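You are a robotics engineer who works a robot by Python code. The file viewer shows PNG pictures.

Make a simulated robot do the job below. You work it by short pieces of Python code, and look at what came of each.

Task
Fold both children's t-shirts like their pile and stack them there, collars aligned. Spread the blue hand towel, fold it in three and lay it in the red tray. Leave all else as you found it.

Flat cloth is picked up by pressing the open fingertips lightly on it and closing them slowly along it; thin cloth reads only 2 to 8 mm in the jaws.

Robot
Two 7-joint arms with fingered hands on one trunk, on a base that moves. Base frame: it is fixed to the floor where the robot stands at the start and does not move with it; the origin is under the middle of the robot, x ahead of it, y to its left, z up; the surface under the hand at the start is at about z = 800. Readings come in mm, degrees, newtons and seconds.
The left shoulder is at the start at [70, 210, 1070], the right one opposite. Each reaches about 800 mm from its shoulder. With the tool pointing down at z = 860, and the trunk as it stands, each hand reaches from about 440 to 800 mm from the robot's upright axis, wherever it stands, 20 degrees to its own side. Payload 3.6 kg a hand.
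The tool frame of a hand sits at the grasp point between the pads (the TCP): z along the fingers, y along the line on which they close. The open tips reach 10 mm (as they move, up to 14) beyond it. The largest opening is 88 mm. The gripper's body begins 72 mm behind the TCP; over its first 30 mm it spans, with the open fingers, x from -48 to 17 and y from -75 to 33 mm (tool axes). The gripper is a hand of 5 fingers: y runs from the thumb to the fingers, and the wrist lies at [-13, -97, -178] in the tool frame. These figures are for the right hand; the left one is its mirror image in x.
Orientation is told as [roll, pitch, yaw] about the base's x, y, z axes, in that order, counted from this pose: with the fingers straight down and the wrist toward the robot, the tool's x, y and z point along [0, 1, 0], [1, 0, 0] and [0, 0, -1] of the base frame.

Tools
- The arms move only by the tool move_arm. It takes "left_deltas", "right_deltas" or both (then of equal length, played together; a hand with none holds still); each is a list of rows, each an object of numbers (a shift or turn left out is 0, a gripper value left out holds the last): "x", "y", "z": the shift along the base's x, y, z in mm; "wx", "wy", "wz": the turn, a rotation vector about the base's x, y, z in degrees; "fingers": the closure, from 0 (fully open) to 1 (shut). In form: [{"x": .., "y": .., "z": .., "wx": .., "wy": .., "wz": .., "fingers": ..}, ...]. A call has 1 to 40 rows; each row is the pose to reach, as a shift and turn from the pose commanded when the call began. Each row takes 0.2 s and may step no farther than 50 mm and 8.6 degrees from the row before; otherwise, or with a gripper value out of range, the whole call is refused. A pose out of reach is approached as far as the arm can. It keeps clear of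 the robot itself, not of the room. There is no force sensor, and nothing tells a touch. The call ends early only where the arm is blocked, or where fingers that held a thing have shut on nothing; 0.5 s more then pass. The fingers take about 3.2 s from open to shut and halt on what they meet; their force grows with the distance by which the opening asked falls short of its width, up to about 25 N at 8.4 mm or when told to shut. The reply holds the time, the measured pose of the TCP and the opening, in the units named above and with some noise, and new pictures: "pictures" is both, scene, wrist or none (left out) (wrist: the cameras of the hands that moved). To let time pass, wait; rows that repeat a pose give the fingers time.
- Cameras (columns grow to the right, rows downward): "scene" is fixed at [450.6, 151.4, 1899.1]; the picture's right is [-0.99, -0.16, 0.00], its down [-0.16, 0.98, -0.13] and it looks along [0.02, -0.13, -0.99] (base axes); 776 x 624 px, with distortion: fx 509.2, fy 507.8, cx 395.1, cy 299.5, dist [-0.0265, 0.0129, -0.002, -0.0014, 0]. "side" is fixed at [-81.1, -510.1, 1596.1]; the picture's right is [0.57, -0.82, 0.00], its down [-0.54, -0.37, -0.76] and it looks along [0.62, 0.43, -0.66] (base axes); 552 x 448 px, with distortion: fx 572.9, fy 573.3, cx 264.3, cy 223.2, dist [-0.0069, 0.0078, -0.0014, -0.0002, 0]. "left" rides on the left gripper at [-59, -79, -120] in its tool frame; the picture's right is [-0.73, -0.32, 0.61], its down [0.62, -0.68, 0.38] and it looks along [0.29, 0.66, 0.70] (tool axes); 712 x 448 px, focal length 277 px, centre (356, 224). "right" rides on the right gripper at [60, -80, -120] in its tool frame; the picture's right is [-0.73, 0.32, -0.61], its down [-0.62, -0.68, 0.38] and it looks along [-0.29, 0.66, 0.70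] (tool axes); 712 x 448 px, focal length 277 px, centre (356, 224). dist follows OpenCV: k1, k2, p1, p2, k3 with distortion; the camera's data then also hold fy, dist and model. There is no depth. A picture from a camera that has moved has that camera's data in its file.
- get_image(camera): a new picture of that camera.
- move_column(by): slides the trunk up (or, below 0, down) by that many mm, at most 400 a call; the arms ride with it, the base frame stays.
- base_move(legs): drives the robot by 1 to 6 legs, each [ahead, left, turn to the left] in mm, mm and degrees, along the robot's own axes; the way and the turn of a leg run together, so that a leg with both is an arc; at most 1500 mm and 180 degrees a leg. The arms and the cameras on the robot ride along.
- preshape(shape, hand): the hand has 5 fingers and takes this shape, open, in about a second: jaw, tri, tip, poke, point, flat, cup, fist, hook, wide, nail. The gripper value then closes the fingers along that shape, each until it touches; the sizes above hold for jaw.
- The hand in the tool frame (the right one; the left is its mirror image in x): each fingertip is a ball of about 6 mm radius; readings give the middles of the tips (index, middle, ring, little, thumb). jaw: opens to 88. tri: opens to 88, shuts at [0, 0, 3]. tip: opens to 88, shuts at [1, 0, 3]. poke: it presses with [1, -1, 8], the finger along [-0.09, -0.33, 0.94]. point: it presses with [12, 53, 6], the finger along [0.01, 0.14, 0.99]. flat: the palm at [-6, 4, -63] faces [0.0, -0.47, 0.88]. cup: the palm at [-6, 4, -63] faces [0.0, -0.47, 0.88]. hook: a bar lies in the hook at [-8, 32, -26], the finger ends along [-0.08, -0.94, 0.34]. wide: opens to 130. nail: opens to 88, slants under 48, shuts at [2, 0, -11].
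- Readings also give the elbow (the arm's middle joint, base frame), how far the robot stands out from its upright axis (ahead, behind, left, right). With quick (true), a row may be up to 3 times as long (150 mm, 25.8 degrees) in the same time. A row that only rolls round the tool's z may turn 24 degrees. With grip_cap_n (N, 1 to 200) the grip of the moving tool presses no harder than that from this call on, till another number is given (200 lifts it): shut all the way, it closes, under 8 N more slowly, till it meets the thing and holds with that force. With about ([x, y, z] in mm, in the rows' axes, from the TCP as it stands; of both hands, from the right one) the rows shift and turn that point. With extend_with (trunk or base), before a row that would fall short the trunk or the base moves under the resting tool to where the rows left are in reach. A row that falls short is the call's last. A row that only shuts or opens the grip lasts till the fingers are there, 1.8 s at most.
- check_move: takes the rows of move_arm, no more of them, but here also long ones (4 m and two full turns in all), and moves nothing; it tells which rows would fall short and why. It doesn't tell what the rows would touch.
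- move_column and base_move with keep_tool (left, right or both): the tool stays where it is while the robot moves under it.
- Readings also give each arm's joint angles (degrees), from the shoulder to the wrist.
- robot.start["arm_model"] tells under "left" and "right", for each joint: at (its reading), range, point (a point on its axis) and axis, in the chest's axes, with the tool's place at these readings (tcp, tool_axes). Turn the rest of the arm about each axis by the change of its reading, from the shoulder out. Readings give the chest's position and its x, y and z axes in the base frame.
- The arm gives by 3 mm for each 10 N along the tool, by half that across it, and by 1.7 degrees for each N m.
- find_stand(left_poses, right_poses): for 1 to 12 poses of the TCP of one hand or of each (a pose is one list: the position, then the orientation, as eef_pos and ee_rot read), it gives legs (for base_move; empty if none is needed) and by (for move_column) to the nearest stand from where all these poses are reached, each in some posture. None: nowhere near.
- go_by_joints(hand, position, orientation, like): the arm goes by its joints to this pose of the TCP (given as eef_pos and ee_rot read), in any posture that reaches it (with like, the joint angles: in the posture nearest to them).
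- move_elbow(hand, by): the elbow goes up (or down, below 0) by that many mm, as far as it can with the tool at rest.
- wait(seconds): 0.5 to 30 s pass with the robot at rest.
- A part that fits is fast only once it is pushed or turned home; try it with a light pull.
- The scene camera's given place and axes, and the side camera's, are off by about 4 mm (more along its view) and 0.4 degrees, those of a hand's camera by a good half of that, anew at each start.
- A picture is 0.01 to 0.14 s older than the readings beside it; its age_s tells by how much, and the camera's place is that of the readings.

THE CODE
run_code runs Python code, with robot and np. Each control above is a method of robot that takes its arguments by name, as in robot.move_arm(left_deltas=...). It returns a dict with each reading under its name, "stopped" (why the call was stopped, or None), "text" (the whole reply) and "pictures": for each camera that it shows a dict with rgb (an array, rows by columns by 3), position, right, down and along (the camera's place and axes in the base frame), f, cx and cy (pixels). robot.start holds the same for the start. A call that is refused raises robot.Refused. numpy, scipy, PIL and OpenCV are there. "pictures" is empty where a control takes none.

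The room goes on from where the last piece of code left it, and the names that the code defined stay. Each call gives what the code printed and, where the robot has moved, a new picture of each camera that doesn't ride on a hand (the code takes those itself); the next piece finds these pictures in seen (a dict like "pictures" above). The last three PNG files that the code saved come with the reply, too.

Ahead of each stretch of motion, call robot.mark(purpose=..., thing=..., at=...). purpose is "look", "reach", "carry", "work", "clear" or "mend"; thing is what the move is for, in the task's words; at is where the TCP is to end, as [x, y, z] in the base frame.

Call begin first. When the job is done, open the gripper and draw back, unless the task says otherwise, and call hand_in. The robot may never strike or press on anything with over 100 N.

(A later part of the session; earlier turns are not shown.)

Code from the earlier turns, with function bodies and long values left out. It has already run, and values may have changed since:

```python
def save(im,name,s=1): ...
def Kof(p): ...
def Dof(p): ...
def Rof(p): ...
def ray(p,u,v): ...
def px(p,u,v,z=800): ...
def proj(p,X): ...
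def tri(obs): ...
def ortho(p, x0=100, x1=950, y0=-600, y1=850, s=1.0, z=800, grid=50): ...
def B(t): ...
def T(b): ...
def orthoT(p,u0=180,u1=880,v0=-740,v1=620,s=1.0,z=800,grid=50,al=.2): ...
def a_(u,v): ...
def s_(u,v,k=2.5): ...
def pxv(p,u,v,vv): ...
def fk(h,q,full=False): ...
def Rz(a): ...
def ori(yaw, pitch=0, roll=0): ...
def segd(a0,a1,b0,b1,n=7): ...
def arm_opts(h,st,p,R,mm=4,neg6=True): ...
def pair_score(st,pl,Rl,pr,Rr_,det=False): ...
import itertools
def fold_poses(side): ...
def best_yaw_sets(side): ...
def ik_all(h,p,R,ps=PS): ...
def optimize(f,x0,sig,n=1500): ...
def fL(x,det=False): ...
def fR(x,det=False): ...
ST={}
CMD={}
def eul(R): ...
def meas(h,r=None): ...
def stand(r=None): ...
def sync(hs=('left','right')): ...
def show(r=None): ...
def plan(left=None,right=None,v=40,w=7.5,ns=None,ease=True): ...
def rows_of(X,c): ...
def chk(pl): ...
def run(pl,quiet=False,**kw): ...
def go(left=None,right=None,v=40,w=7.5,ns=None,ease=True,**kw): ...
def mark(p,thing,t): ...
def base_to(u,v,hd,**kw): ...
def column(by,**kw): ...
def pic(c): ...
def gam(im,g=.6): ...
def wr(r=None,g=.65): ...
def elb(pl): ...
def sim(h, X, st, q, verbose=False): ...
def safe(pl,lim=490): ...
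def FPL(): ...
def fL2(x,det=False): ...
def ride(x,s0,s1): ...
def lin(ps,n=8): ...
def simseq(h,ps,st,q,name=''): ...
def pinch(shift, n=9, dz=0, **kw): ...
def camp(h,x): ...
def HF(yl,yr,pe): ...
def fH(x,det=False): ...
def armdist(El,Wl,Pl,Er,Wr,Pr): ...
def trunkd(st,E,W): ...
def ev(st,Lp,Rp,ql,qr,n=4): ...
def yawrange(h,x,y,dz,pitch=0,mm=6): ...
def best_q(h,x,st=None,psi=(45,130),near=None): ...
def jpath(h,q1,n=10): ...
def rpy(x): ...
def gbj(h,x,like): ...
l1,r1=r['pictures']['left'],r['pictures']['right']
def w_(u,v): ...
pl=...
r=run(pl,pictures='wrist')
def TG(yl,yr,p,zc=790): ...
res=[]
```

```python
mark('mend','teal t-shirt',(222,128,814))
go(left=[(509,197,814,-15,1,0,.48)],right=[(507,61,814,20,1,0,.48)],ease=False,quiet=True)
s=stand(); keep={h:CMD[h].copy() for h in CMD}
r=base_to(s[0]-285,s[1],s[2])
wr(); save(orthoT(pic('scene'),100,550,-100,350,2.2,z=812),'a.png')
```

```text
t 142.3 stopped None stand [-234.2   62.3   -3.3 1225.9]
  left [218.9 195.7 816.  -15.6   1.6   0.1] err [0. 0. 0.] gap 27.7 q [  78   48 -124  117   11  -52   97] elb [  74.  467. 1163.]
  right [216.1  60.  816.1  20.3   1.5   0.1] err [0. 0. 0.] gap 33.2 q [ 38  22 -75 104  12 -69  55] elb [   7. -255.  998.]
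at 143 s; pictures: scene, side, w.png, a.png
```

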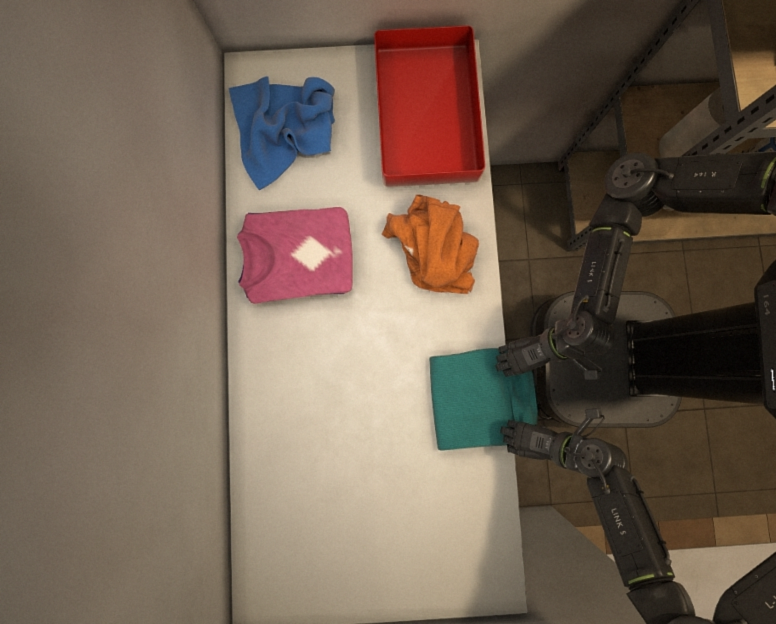

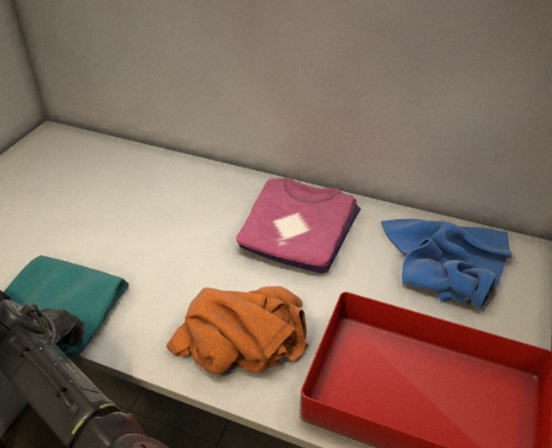

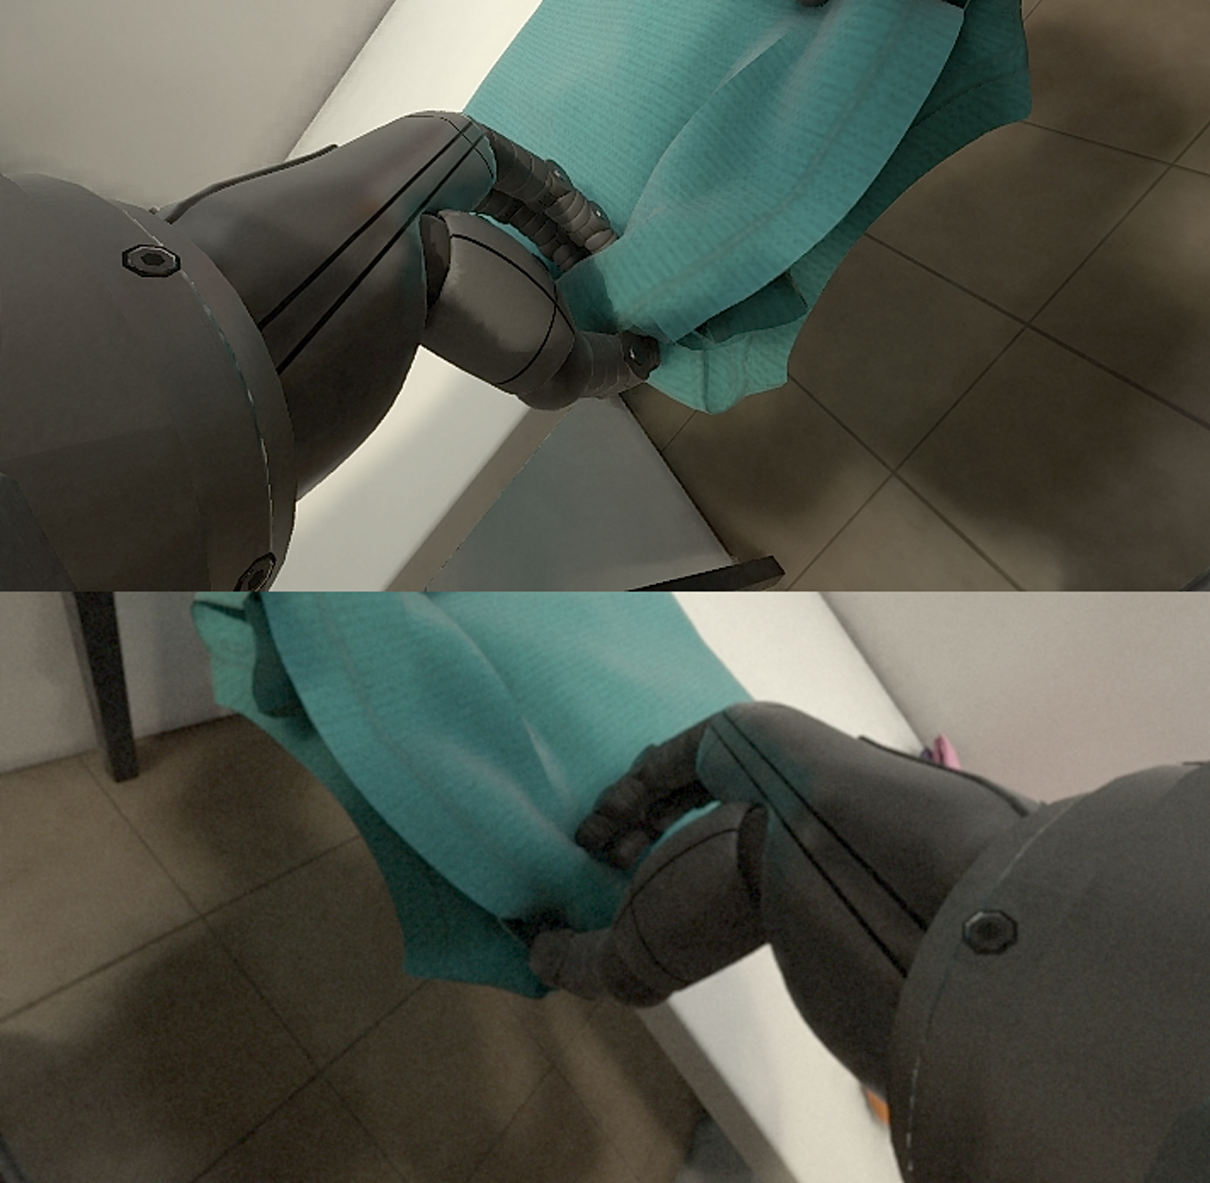

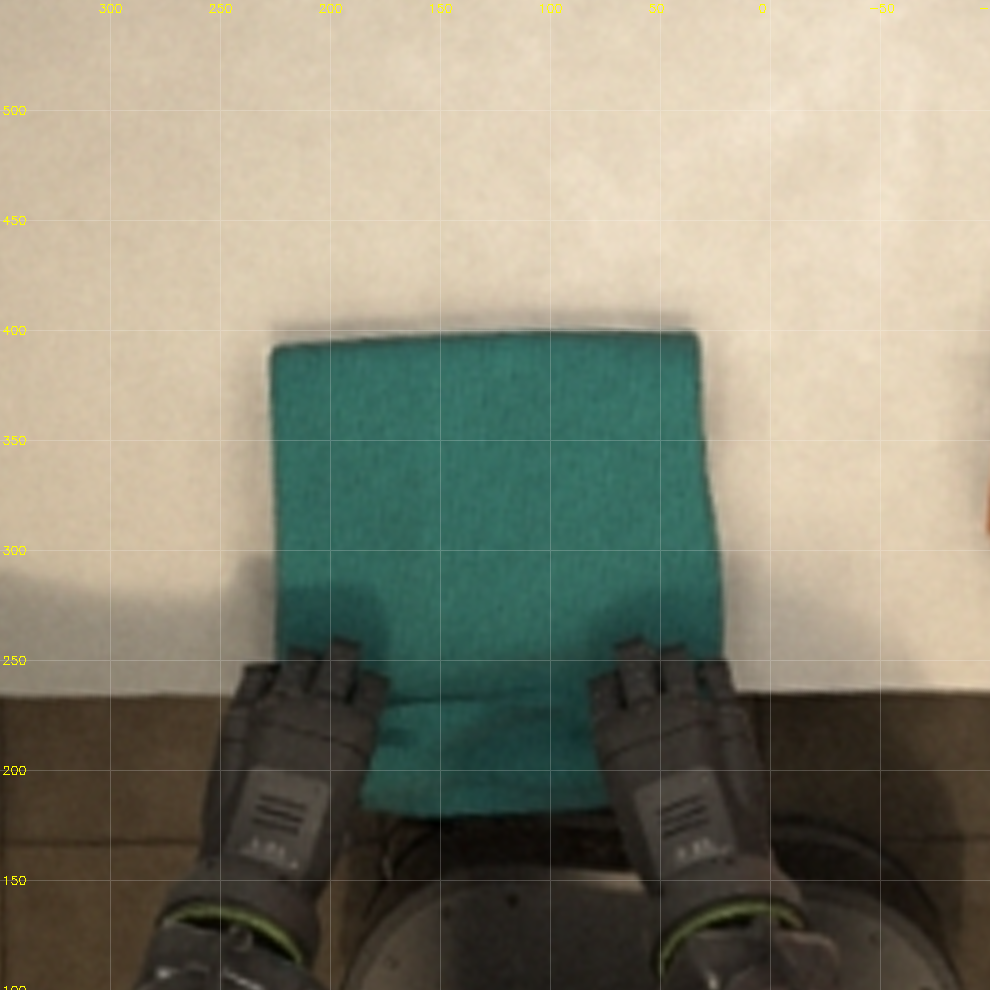

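```python
l1,r1=pic('left'),pic('right')
for n,a,b in (('neckL',(787,383),(214,702)),('neckR',(1030,120),(406,975)),('shL',(712,413),(192,610))):
    X,e=tri([(l1,*w_(*a)),(r1,*w_(*b))]); print(n,T(X).round(),e)
print(ST['r']['left_fingertips'],ST['r']['right_fingertips'])
print('edge',T(px(l1,*w_(480,470),800)).round(),T(px(r1,*w_(720,1060),800)).round())
s0=stand(); res=[]
for st in itertools.product((-234,-280,-330,-380),(s0[1],),(s0[2],),(1130,1180,1226)):
    for p in (55,65,75):
        def path(v,y,h):
            c=ride((185,v,850,y,30,0),s0,st) if st[0]<-240 else np.array((185,v,850,y,30,0.))
            return [c,(140,v,815,y,p-5,0),(210,v,803,y,p,0),(260,v,900,y,p-15,0),(min(st[0]+580,330),v,1060,y,p-25,0)]
        ql=sim('left',lin([CMD['left'][:6],(185,196,850,-15,30,0)]),s0,ST['r']['left_joint angles'])[2]
        qr=sim('right',lin([CMD['right'][:6],(185,60,850,18,30,0)]),s0,ST['r']['right_joint angles'])[2]
        e=ev(st,path(196,-15,'left'),path(60,18,'right'),ql,qr)
        if e: res.append((min(e[1]['ml'],e[1]['mr'],e[1]['wall']/3),st[0],st[3],p,e[1],e[2].round(),e[3].round()))
res.sort(key=lambda r:-r[0])
for r_ in res[:12]: print(r_)
```

```text
neckL [178. 183. 764.] [3.1, 3.1]
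neckR [174.  73. 768.] [2.8, 2.8]
shL [183. 205. 782.] [3.2, 3.2]
[[-4.5, 17.2, 2.3], [8.6, 20.1, 3.1], [22.8, 14.1, -0.1], [35.5, 15.8, -9.9], [0.5, -19.5, 1.9]] [[5.4, 22.1, 2.8], [-9.2, 23.9, 3.2], [-23.5, 18.3, -0.1], [-35.8, 20.1, -9.6], [0.6, -21.4, 3.5]]
edge [232. 286. 800.] [232. -24. 800.]
(2.0, -330, 1226, 55, {'ml': 6, 'mr': 15, 'wall': 6, 'arm': 150, 'trunk': 60, 'low': 71}, array([ 107.,   55., -122.,  122.,   12.,  -49.,   98.]), array([ 63.,  25., -70., 108.,  13., -66.,  61.]))
(2.0, -380, 1226, 55, {'ml': 9, 'mr': 16, 'wall': 6, 'arm': 150, 'trunk': 63, 'low': 75}, array([ 107.,   55., -122.,  122.,   12.,  -49.,   98.]), array([ 68.,  26., -76., 108.,  14., -64.,  66.]))
(1.0, -330, 1180, 55, {'ml': 6, 'mr': 11, 'wall': 3, 'arm': 150, 'trunk': 61, 'low': 34}, array([ 115.,   55., -123.,  123.,   22.,  -48.,   93.]), array([ 68.,  24., -67., 110.,  19., -70.,  58.]))
(1.0, -380, 1130, 55, {'ml': 9, 'mr': 9, 'wall': 3, 'arm': 150, 'trunk': 63, 'low': -1}, array([ 124.,   55., -123.,  122.,   33.,  -47.,   87.]), array([ 78.,  25., -70., 109.,  27., -71.,  60.]))
(1.0, -380, 1180, 55, {'ml': 9, 'mr': 13, 'wall': 3, 'arm': 150, 'trunk': 63, 'low': 38}, array([ 115.,   55., -123.,  123.,   22.,  -48.,   93.]), array([ 73.,  26., -73., 110.,  20., -68.,  63.]))
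(0.3333333333333333, -380, 1226, 65, {'ml': 5, 'mr': 17, 'wall': 1, 'arm': 150, 'trunk': 63, 'low': 84}, array([ 102.,   56., -123.,  123.,   -8.,  -53.,  109.]), array([ 64.,  28., -78., 111.,  -2., -61.,  74.]))
(0, -280, 1226, 55, {'ml': 0, 'mr': 15, 'wall': 6, 'arm': 150, 'trunk': 40, 'low': 69}, array([ 107.,   55., -122.,  122.,   12.,  -49.,   98.]), array([ 63.,  25., -70., 108.,  13., -66.,  61.]))
(0.0, -330, 1130, 55, {'ml': 5, 'mr': 7, 'wall': 0, 'arm': 150, 'trunk': 63, 'low': -5}, array([ 124.,   55., -123.,  122.,   33.,  -47.,   87.]), array([ 73.,  23., -64., 109.,  25., -74.,  56.]))
(-0.3333333333333333, -380, 1180, 65, {'ml': 5, 'mr': 16, 'wall': -1, 'arm': 150, 'trunk': 63, 'low': 31}, array([ 111.,   57., -124.,  126.,    1.,  -52.,  105.]), array([ 63.,  27., -69., 113.,   5., -64.,  65.]))
(-1.0, -380, 1130, 65, {'ml': 5, 'mr': 13, 'wall': -3, 'arm': 150, 'trunk': 63, 'low': -8}, array([ 121.,   57., -125.,  126.,   12.,  -50.,  100.]), array([ 74.,  27., -71., 114.,  13., -67.,  67.]))
(-1.3333333333333333, -280, 1180, 55, {'ml': 1, 'mr': 9, 'wall': -4, 'arm': 150, 'trunk': 44, 'low': 32}, array([ 107.,   58., -113.,  123.,   24.,  -50.,   86.]), array([ 63.,  22., -62., 110.,  17., -71.,  53.]))
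(-1.6666666666666667, -330, 1226, 65, {'ml': 0, 'mr': 17, 'wall': -5, 'arm': 150, 'trunk': 55, 'low': 64}, array([  94.,   59., -113.,  123.,   -6.,  -52.,  102.]), array([ 54.,  25., -66., 111.,  -3., -60.,  62.]))
at 143 s; pictures: none, as the robot has not moved
```

```python
mark('reach','teal t-shirt',(212,126,798))
for h in CMD: CMD[h][2]-=2; CMD[h][6]=.55
go(left=[(219,196,835,-15,4,0,.45),(228,200,855,-15,18,0,.1)],right=[(216,60,835,20,4,0,.45),(226,58,855,18,18,0,.1)],v=20)
s=stand(); base_to(-350,40,s[2])
pl=plan(left=[(150,204,812,-15,50,0,0),(180,203,797,-15,58,0,0)],right=[(150,48,812,17,50,0,0),(180,49,797,17,58,0,0)],v=25)
if safe(pl,500):
    r=run(pl,pictures='wrist'); wr(r)
```

```text
t 145.3 stopped None stand [-234.5   62.2   -3.3 1226. ]
  left [228.4 200.4 856.8 -15.   17.9  -0.1] err [0.4 0.4 1.8] gap 79.9 q [  73   55 -122  124  -12  -59  106] elb [  44.  493. 1155.]
  right [226.1  58.6 856.9  17.9  17.8  -0.2] err [0.1 0.6 1.9] gap 78.5 q [ 33  26 -74 112  -8 -66  63] elb [ -17. -271.  989.]
t 147.6 stopped None stand [-344.5   37.    -3.3 1226. ]
  left [116.7 176.  856.3 -15.   17.8  -0.1] err [0. 0. 0.] gap 79.9 q [  73   55 -122  124  -12  -59  106] elb [ -67.  469. 1155.]
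  right [114.8  34.  856.3  17.8  17.8  -0.2] err [0. 0. 0.] gap 78.5 q [ 33  26 -74 112  -8 -66  63] elb [-130. -295.  989.]
left margin 8.0 elbow v 421.0 477.0 z 1047.0 wrist u/v -12.0 234.0 268.0 q [  46.   42. -113.   82.  -72.  -73.  147.]
right margin 18.0 elbow v -297.0 -235.0 z 965.0 wrist u/v -10.0 -23.0 -22.0 q [ 31.  15. -87.  69. -82. -56. 129.]
check: 7 rows; every row is in reach
t 150.4 stopped None stand [-344.5   37.    -3.3 1226.2]
  left [179.1 202.8 797.4 -15.1  58.2   0. ] err [-0.9 -0.2  0.4] gap 83.6 q [  40   44 -104   83  -77  -70  145] elb [-104.  427. 1038.]
  right [180.6  48.3 796.8  17.4  58.1  -0.4] err [ 0.6 -0.7 -0.2] gap 82.7 q [ 25  14 -77  70 -90 -50 128] elb [-156. -232.  953.]
at 150 s; pictures: scene, side, w.png
```

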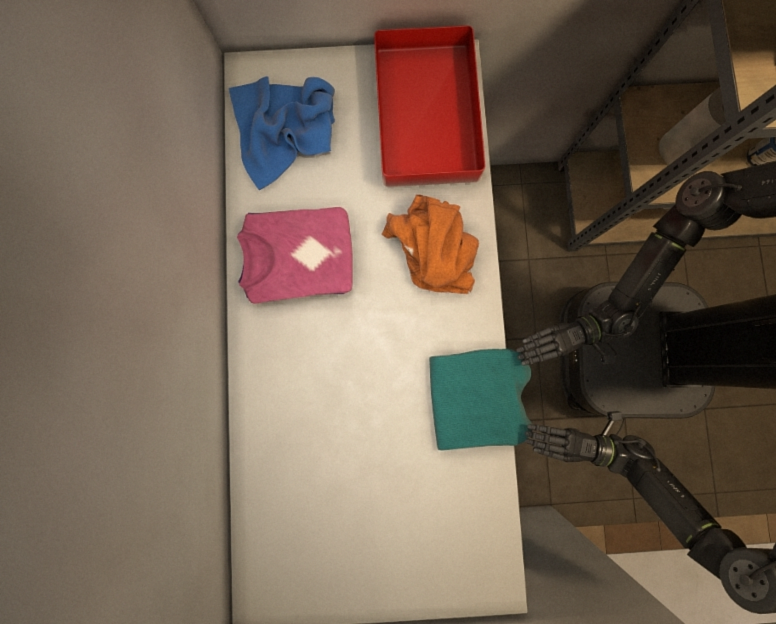

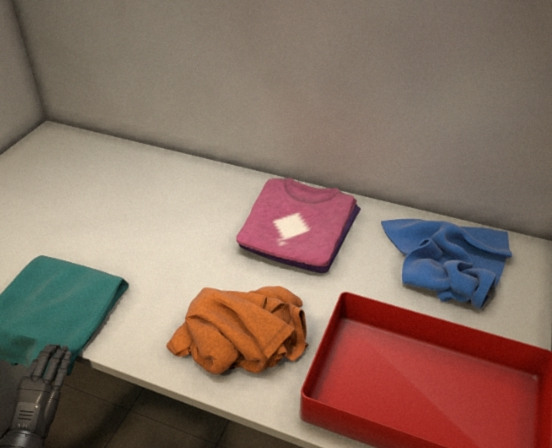

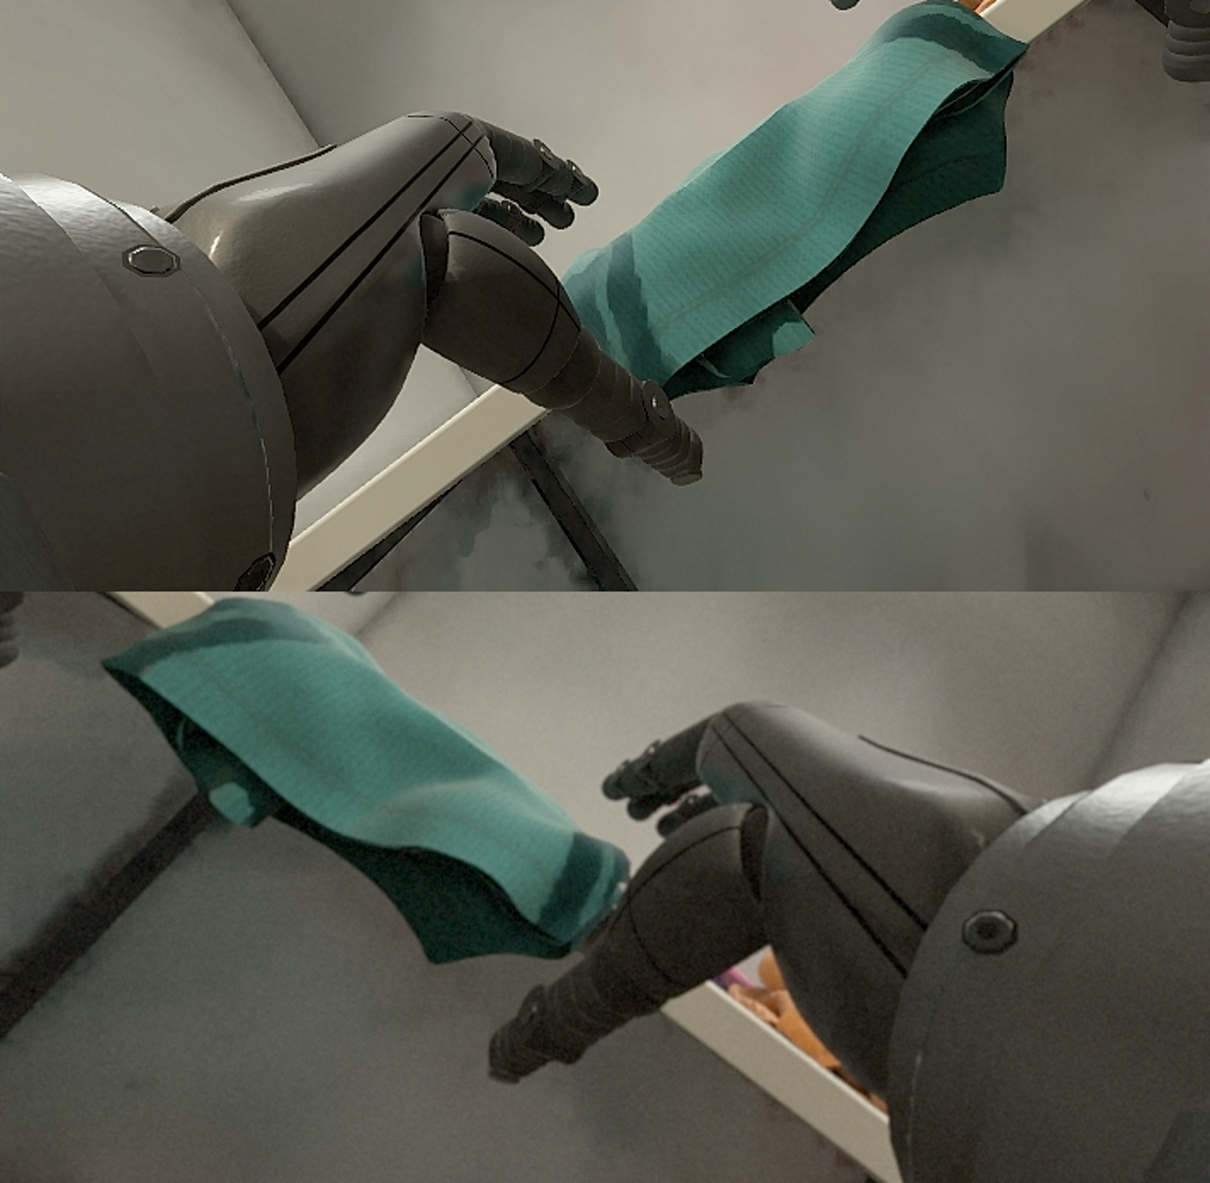

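```python
l1,r1=r['pictures']['left'],r['pictures']['right']
for n,a,b in (('neckL',(752,383),(206,797)),('neckR',(1004,190),(433,963)),('hemR',(1028,43),(572,950)),('panelL',(815,334),(250,827))):
    X,e=tri([(l1,*w_(*a)),(r1,*w_(*b))]); print(n,T(X).round(),e)
print('hemL',pxv(r1,*w_(103,663),222).round(),'shR',pxv(l1,*w_(1012,75),42).round())
save(gam(l1['rgb'][:400,300:712],.5),'a.png',3); save(gam(r1['rgb'][:400,0:420],.5),'b.png',3)
save(orthoT(pic('scene'),130,420,-30,280,3,z=800,grid=20),'c.png')
```

```text
neckL [219. 184. 740.] [2.3, 2.3]
neckR [199.  76. 747.] [1.7, 1.7]
hemR [191.  41. 780.] [2.9, 2.9]
panelL [203. 156. 745.] [1.9, 1.9]
hemL [190. 222. 759.] shR [205.  42. 776.]
at 150 s; pictures: a.png, b.png, c.png
```

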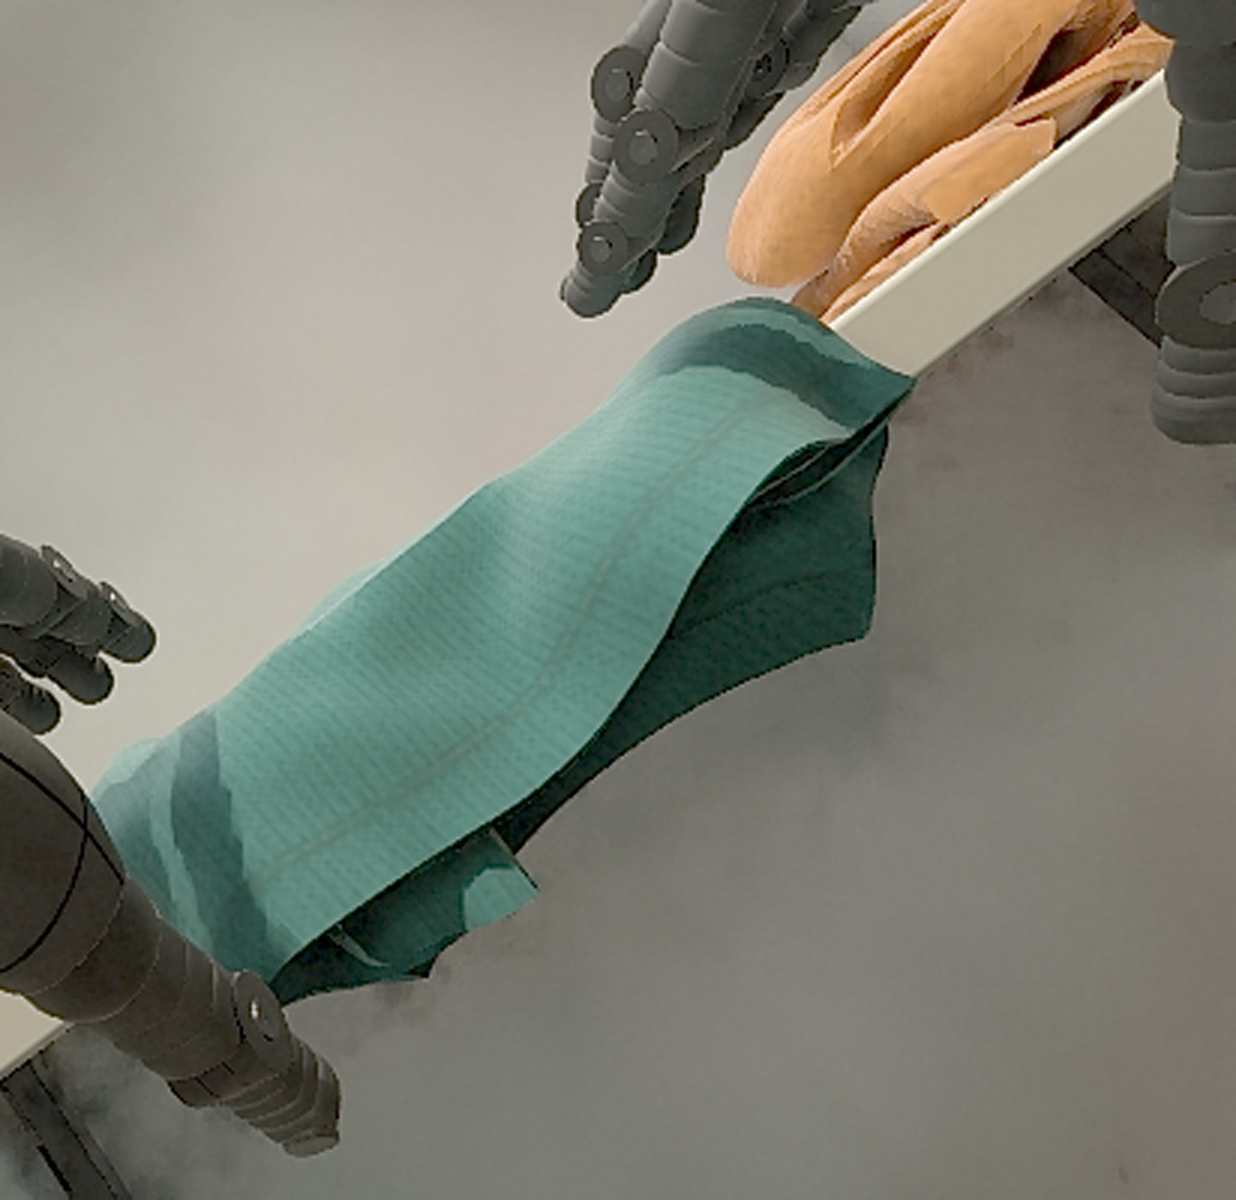

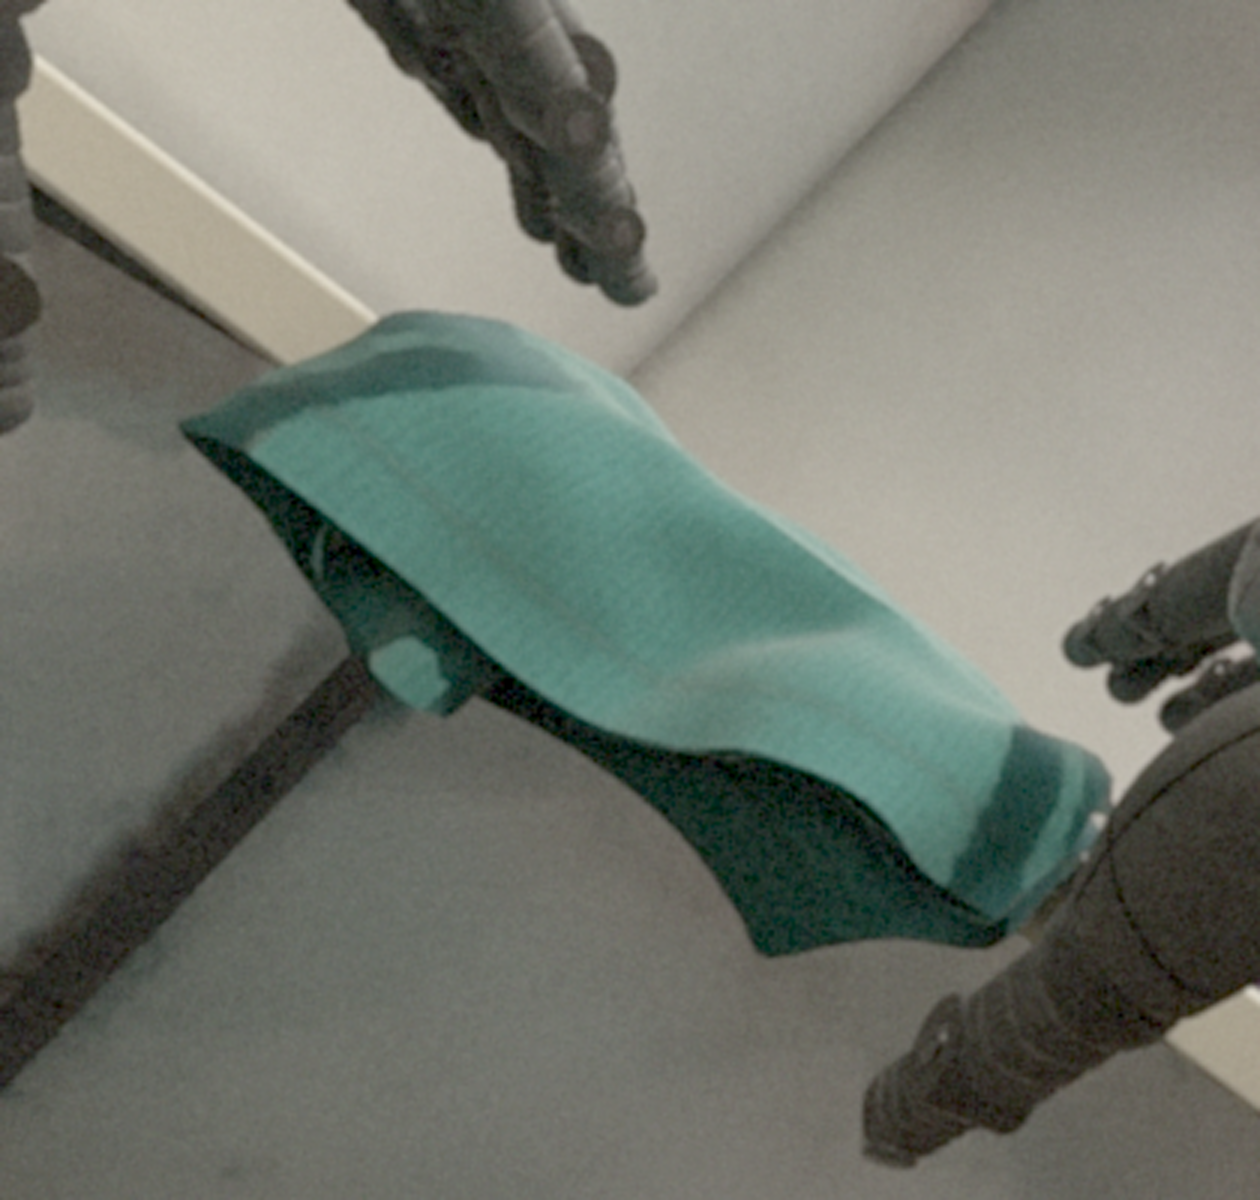

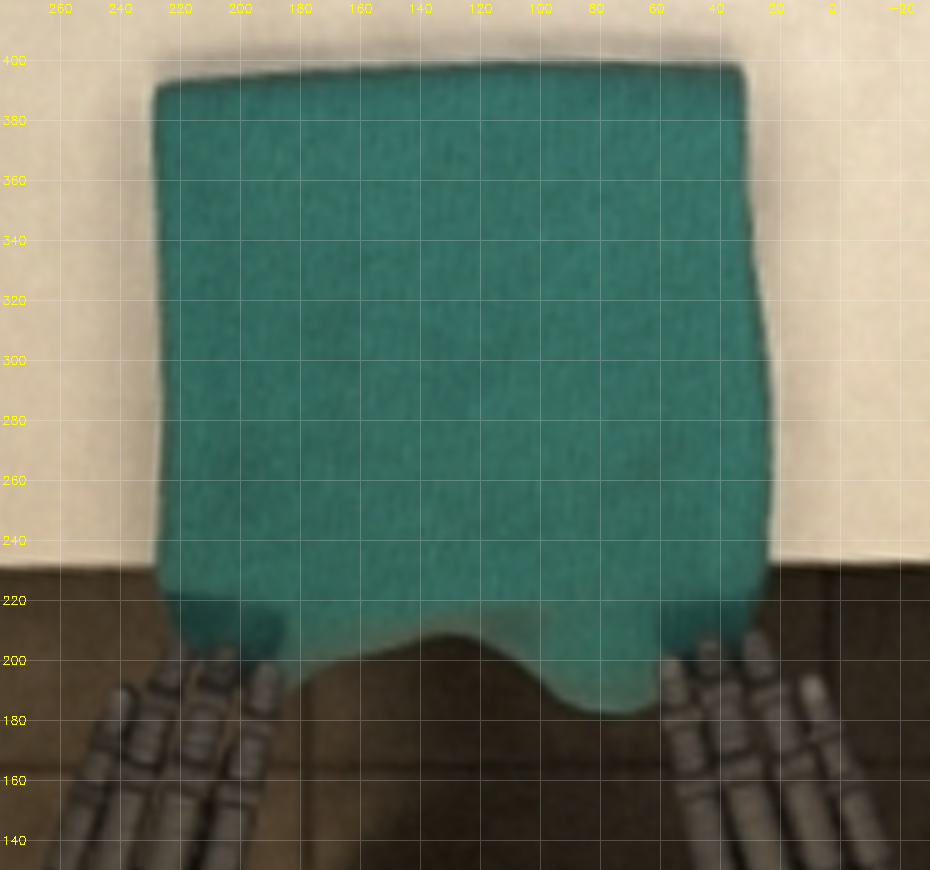

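```python
s0=stand(); res=[]
for zc in (1226,1170,1120,1070,1020):
    for p in (68,75):
        st=np.r_[s0[:3],zc]; out=[]
        qs={}
        for h in ('left','right'):
            q=ST['r'][h+'_joint angles']
            for z in np.linspace(s0[3],zc,8): q=sim(h,[CMD[h][:6]],np.r_[s0[:3],z],q)[2]
            qs[h]=q
        def path(h,v,y): return [CMD[h][:6],(190,v,795,y,p,0),(265,v,795,y,p,0),(210,v,800,y,p-5,0),(240,v,900,y,p-20,0),(260,v,1030,y,p-35,0)]
        e=ev(st,path('left',200,-15),path('right',52,17),qs['left'],qs['right'])
        print(zc,p,e and (e[1],e[2].round(),e[3].round()))
```

```text
1226 68 None
1226 75 None
1170 68 ({'ml': 4, 'mr': 15, 'wall': 17, 'arm': 162, 'trunk': 70, 'low': 8}, array([ 111.,   58., -124.,  118.,   12.,  -42.,   96.]), array([ 62.,  19., -65., 103.,  10., -66.,  56.]))
1170 75 ({'ml': 1, 'mr': 15, 'wall': 9, 'arm': 166, 'trunk': 63, 'low': 6}, array([  99.,   62., -113.,  119.,   -1.,  -44.,   99.]), array([ 59.,  20., -66., 105.,   0., -61.,  61.]))
1120 68 ({'ml': 5, 'mr': 11, 'wall': 13, 'arm': 162, 'trunk': 83, 'low': -34}, array([ 120.,   58., -126.,  118.,   23.,  -41.,   90.]), array([ 67.,  18., -62., 103.,  16., -70.,  53.]))
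1120 75 ({'ml': 0, 'mr': 14, 'wall': 5, 'arm': 166, 'trunk': 78, 'low': -37}, array([ 109.,   62., -116.,  121.,   10.,  -43.,   93.]), array([ 60.,  17., -58., 106.,   6., -66.,  52.]))
1070 68 ({'ml': 6, 'mr': 5, 'wall': 9, 'arm': 162, 'trunk': 92, 'low': -75}, array([ 129.,   57., -126.,  117.,   35.,  -40.,   83.]), array([ 68.,  14., -54., 102.,  19., -76.,  46.]))
1070 75 ({'ml': 0, 'mr': 10, 'wall': 8, 'arm': 166, 'trunk': 89, 'low': -79}, array([ 127.,   59., -128.,  120.,   19.,  -41.,   95.]), array([ 65.,  16., -55., 106.,  11., -71.,  49.]))
1020 68 ({'ml': 7, 'mr': 1, 'wall': 1, 'arm': 162, 'trunk': 99, 'low': -117}, array([ 136.,   56., -126.,  115.,   48.,  -39.,   75.]), array([ 74.,  12., -51., 100.,  24., -79.,  44.]))
1020 75 ({'ml': 2, 'mr': 6, 'wall': 1, 'arm': 166, 'trunk': 97, 'low': -121}, array([ 135.,   58., -128.,  118.,   31.,  -39.,   88.]), array([ 71.,  14., -52., 104.,  17., -74.,  47.]))
at 150 s; pictures: none, as the robot has not moved
```

```python
mark('reach','teal t-shirt',(250,126,795))
column(-96,keep_tool='both')
for h in ('left','right'):
    r=robot.preshape(shape='wide',hand=h); ST['r']=r; print(r[h+'_fingertips'],r[h+'_finger_gap']); CMD[h][6]=0
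show()
def tips(h,x=None,r=None):
    r=r or ST['r']; x=meas(h,r) if x is None else np.array(x,float); return (x[:3]+np.array(r[h+'_fingertips'])@ori(*x[3:6]).T).round(1)
print(tips('left'),tips('right'))
```

```text
t 152.4 stopped None stand [-344.5   37.    -3.3 1132.1]
  left [179.2 202.8 798.3 -15.1  58.1  -0. ] err [0. 0. 0.] gap 83.6 q [  47   56 -102  106  -70  -66  133] elb [-110.  473.  996.]
  right [180.4  48.3 797.6  17.4  58.1  -0.4] err [0. 0. 0.] gap 82.7 q [ 24  21 -70  94 -74 -45 104] elb [-162. -268.  866.]
[[-5.0, 70.3, -11.4], [8.7, 70.6, -11.2], [23.5, 69.7, -12.9], [37.1, 61.1, -27.7], [0.3, -69.2, -12.4]] 107.6
[[4.3, 71.4, -11.6], [-9.6, 70.5, -10.3], [-23.0, 67.5, -11.2], [-37.3, 63.2, -28.9], [-1.8, -70.1, -13.3]] 128.7
t 154.3 stopped None stand [-344.5   37.    -3.3 1132.2]
  left [179.  202.8 797.5 -15.1  58.2  -0.1] err [-0.2 -0.1 -0.8] gap 129.8 q [  47   56 -102  106  -70  -66  133] elb [-110.  473.  995.]
  right [180.4  48.3 797.1  17.4  58.1  -0.4] err [-0.  -0.1 -0.5] gap 128.7 q [ 24  21 -70  93 -74 -45 104] elb [-162. -268.  866.]
[[203.6 190.9 863.3]
 [209.  204.  863.8]
 [210.7 218.3 866. ]
 [196.2 239.1 870.1]
 [132.3 215.1 743.8]] [[205.7  60.8 863.8]
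 [210.4  47.7 862.4]
 [212.1  34.2 860.4]
 [199.8  15.4 866.2]
 [134.8  32.2 744.6]]
at 154 s; pictures: scene, side
```

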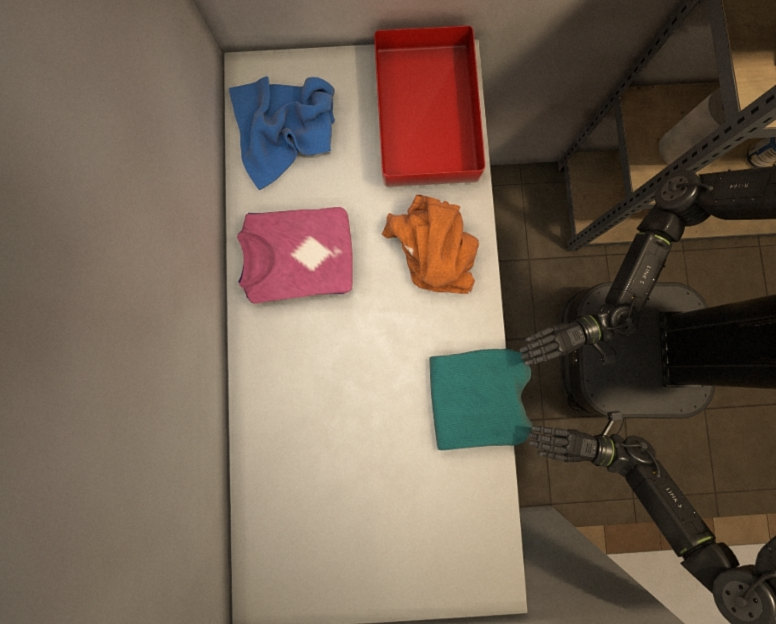

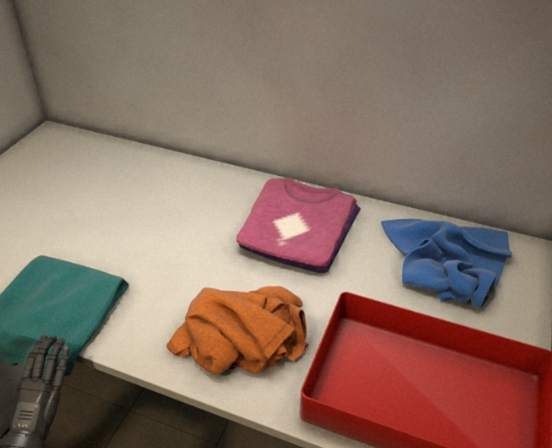

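```python
def thumbw(f):
    g=130*(1-f); return np.array([0,-(6+g/2),np.interp(g,[0,46,88,130],[2,3,1,-13])])
def bythumb(p,yaw,pitch,f): return np.r_[np.array(p,float)-ori(yaw,pitch)@thumbw(f),yaw,pitch,0,f]
pl=plan(left=[bythumb((175,208,728),-13,72,.2),bythumb((234,203,729),-13,75,.25)],right=[bythumb((175,46,736),15,72,.2),bythumb((228,52,738),15,75,.25)],v=20)
if safe(pl,500):
    r=run(pl,pictures='wrist'); wr(r,.55); print(tips('left'),tips('right'))
```

```text
left margin 4.0 elbow v 402.0 468.0 z 946.0 wrist u/v 61.0 256.0 266.0 q [  45.   39. -100.   73.  -82.  -76.  151.]
right margin 25.0 elbow v -264.0 -197.0 z 865.0 wrist u/v 57.0 -21.0 -7.0 q [  31.    7.  -71.   60. -106.  -56.  140.]
check: 7 rows; every row is in reach
t 156.3 stopped None stand [-344.5   37.    -3.3 1130.7]
  left [249.6 200.  780.6 -13.1  74.8  -0. ] err [-0.3  0.7 -0.7] gap 97.9 q [ 36  40 -84  75 -91 -68 150] elb [-103.  408.  927.]
  right [243.8  56.1 790.2  14.5  74.8   0.5] err [ 0.1 -0.1 -0.1] gap 97.9 q [  33    8  -75   61 -101  -58  138] elb [-117. -205.  877.]
[[262.3 192.1 828.2]
 [265.7 205.  830.4]
 [267.3 219.3 828.6]
 [255.3 236.3 831. ]
 [238.1 203.3 733.6]] [[256.5  64.2 839. ]
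 [260.1  51.  841. ]
 [262.   36.9 840.3]
 [249.6  20.5 842.7]
 [230.9  52.9 741.3]]
at 157 s; pictures: scene, side, w.png
```

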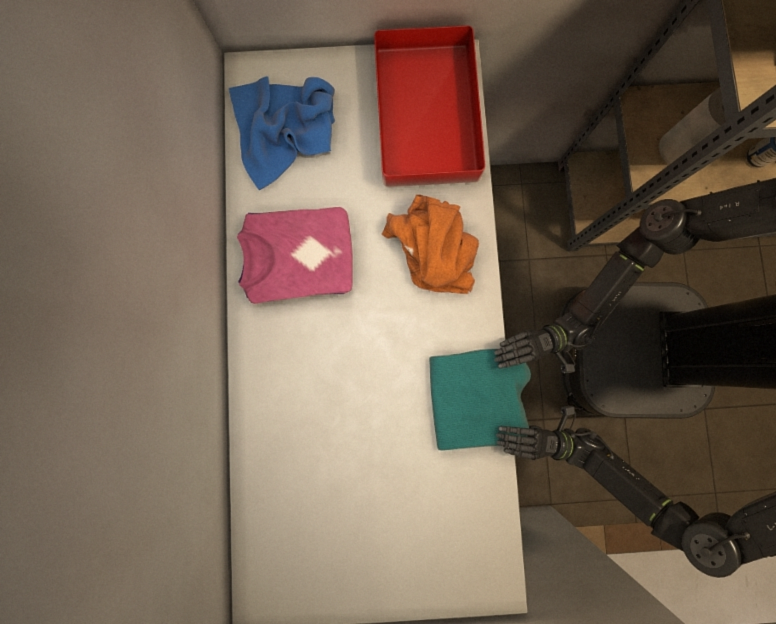

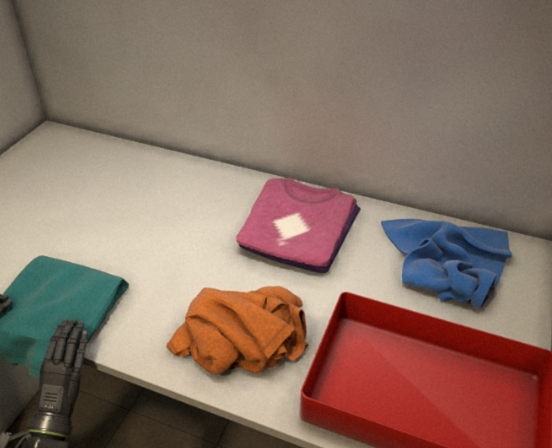

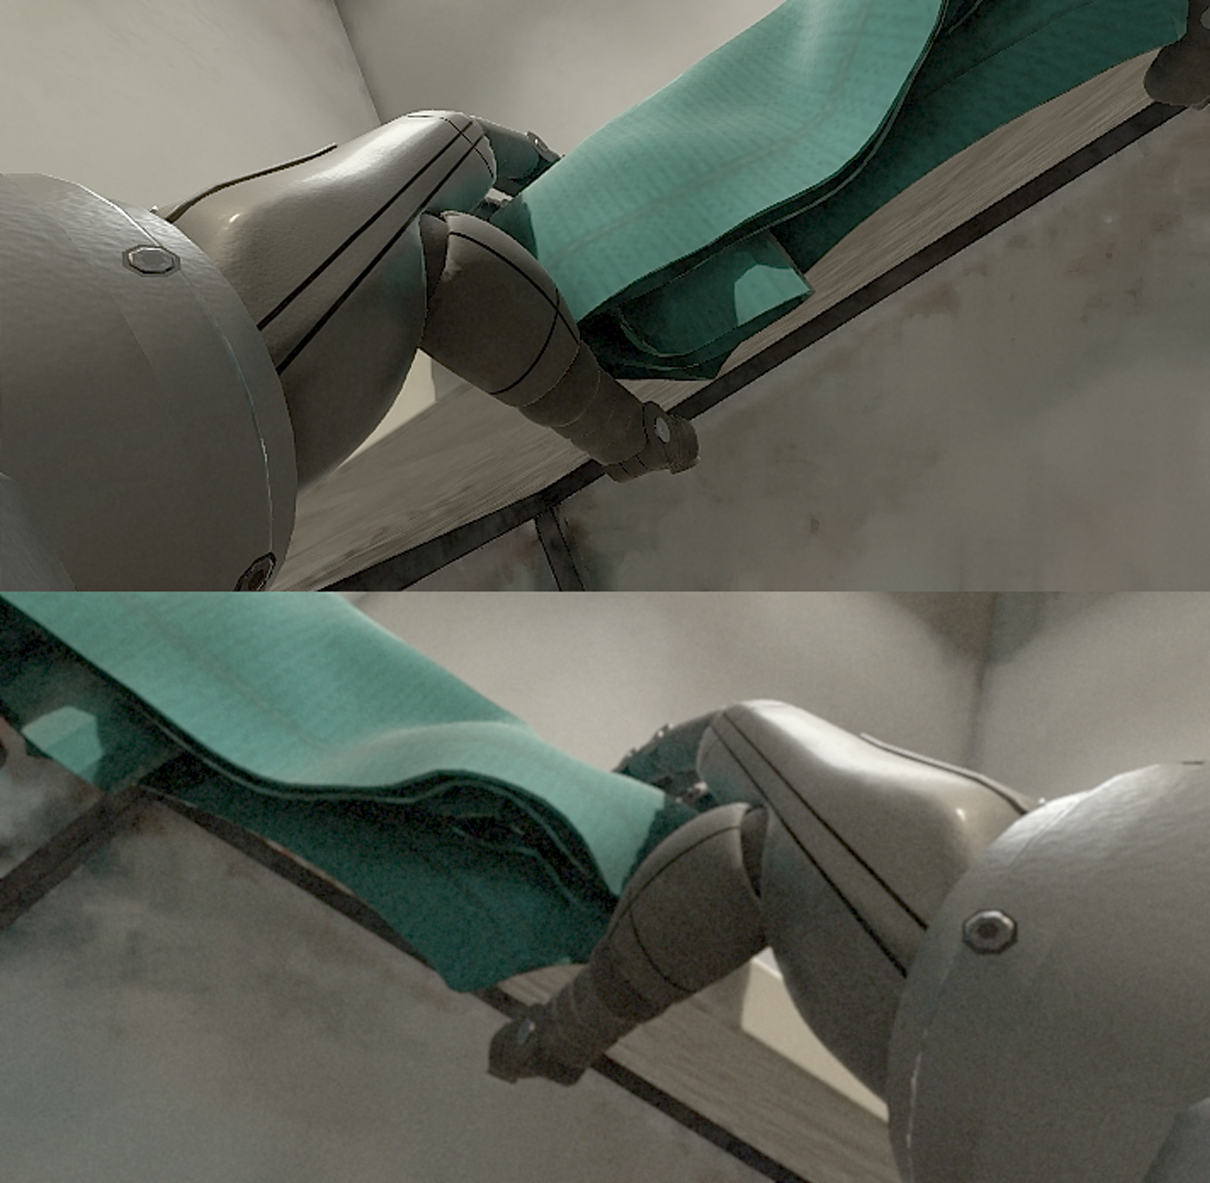

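```python
mark('carry','teal t-shirt',(210,127,805))
pl=plan(left=[bythumb((233,202,743),-13,75,.28),bythumb((221,201,759),-13,74,.42),bythumb((209,201,776),-13,72,.6),bythumb((204,201,790),-13,70,.76)],
        right=[bythumb((226,52,751),15,75,.28),bythumb((217,53,765),15,74,.42),bythumb((208,53,779),15,72,.6),bythumb((204,53,791),15,70,.76)],v=8,ns=[2,3,3,3])
if safe(pl,500):
    r=run(pl,pictures='wrist',grip_cap_n=15); wr(r,.55); print(tips('left'),tips('right'))
```

```text
left margin 13.0 elbow v 408.0 450.0 z 927.0 wrist u/v 61.0 255.0 257.0 q [ 34.  49. -83.  94. -84. -65. 138.]
right margin 23.0 elbow v -245.0 -205.0 z 878.0 wrist u/v 56.0 -10.0 -7.0 q [ 32.  17. -78.  80. -86. -56. 122.]
check: 12 rows; every row is in reach
t 159.7 stopped None stand [-344.5   37.    -3.3 1130.7]
  left [208.9 200.  810.2 -12.8  70.   -0.1] err [ 0.1  0.1 -1. ] gap 27.9 q [ 33  50 -83  95 -84 -65 137] elb [-128.  450.  948.]
  right [208.9  54.1 811.5  14.1  69.9   0.9] err [ 0.2 -0.1 -0.7] gap 30.6 q [ 27  15 -71  81 -92 -52 121] elb [-144. -240.  866.]
[[214.4 193.5 823.5]
 [219.5 206.7 826.9]
 [219.2 221.5 825.8]
 [213.6 235.9 831.2]
 [203.9 201.1 797.2]] [[216.7  61.2 828.9]
 [220.9  48.4 829.6]
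 [221.5  33.8 829.7]
 [216.2  17.7 834.5]
 [205.2  54.4 792.6]]
at 160 s; pictures: scene, side, w.png
```

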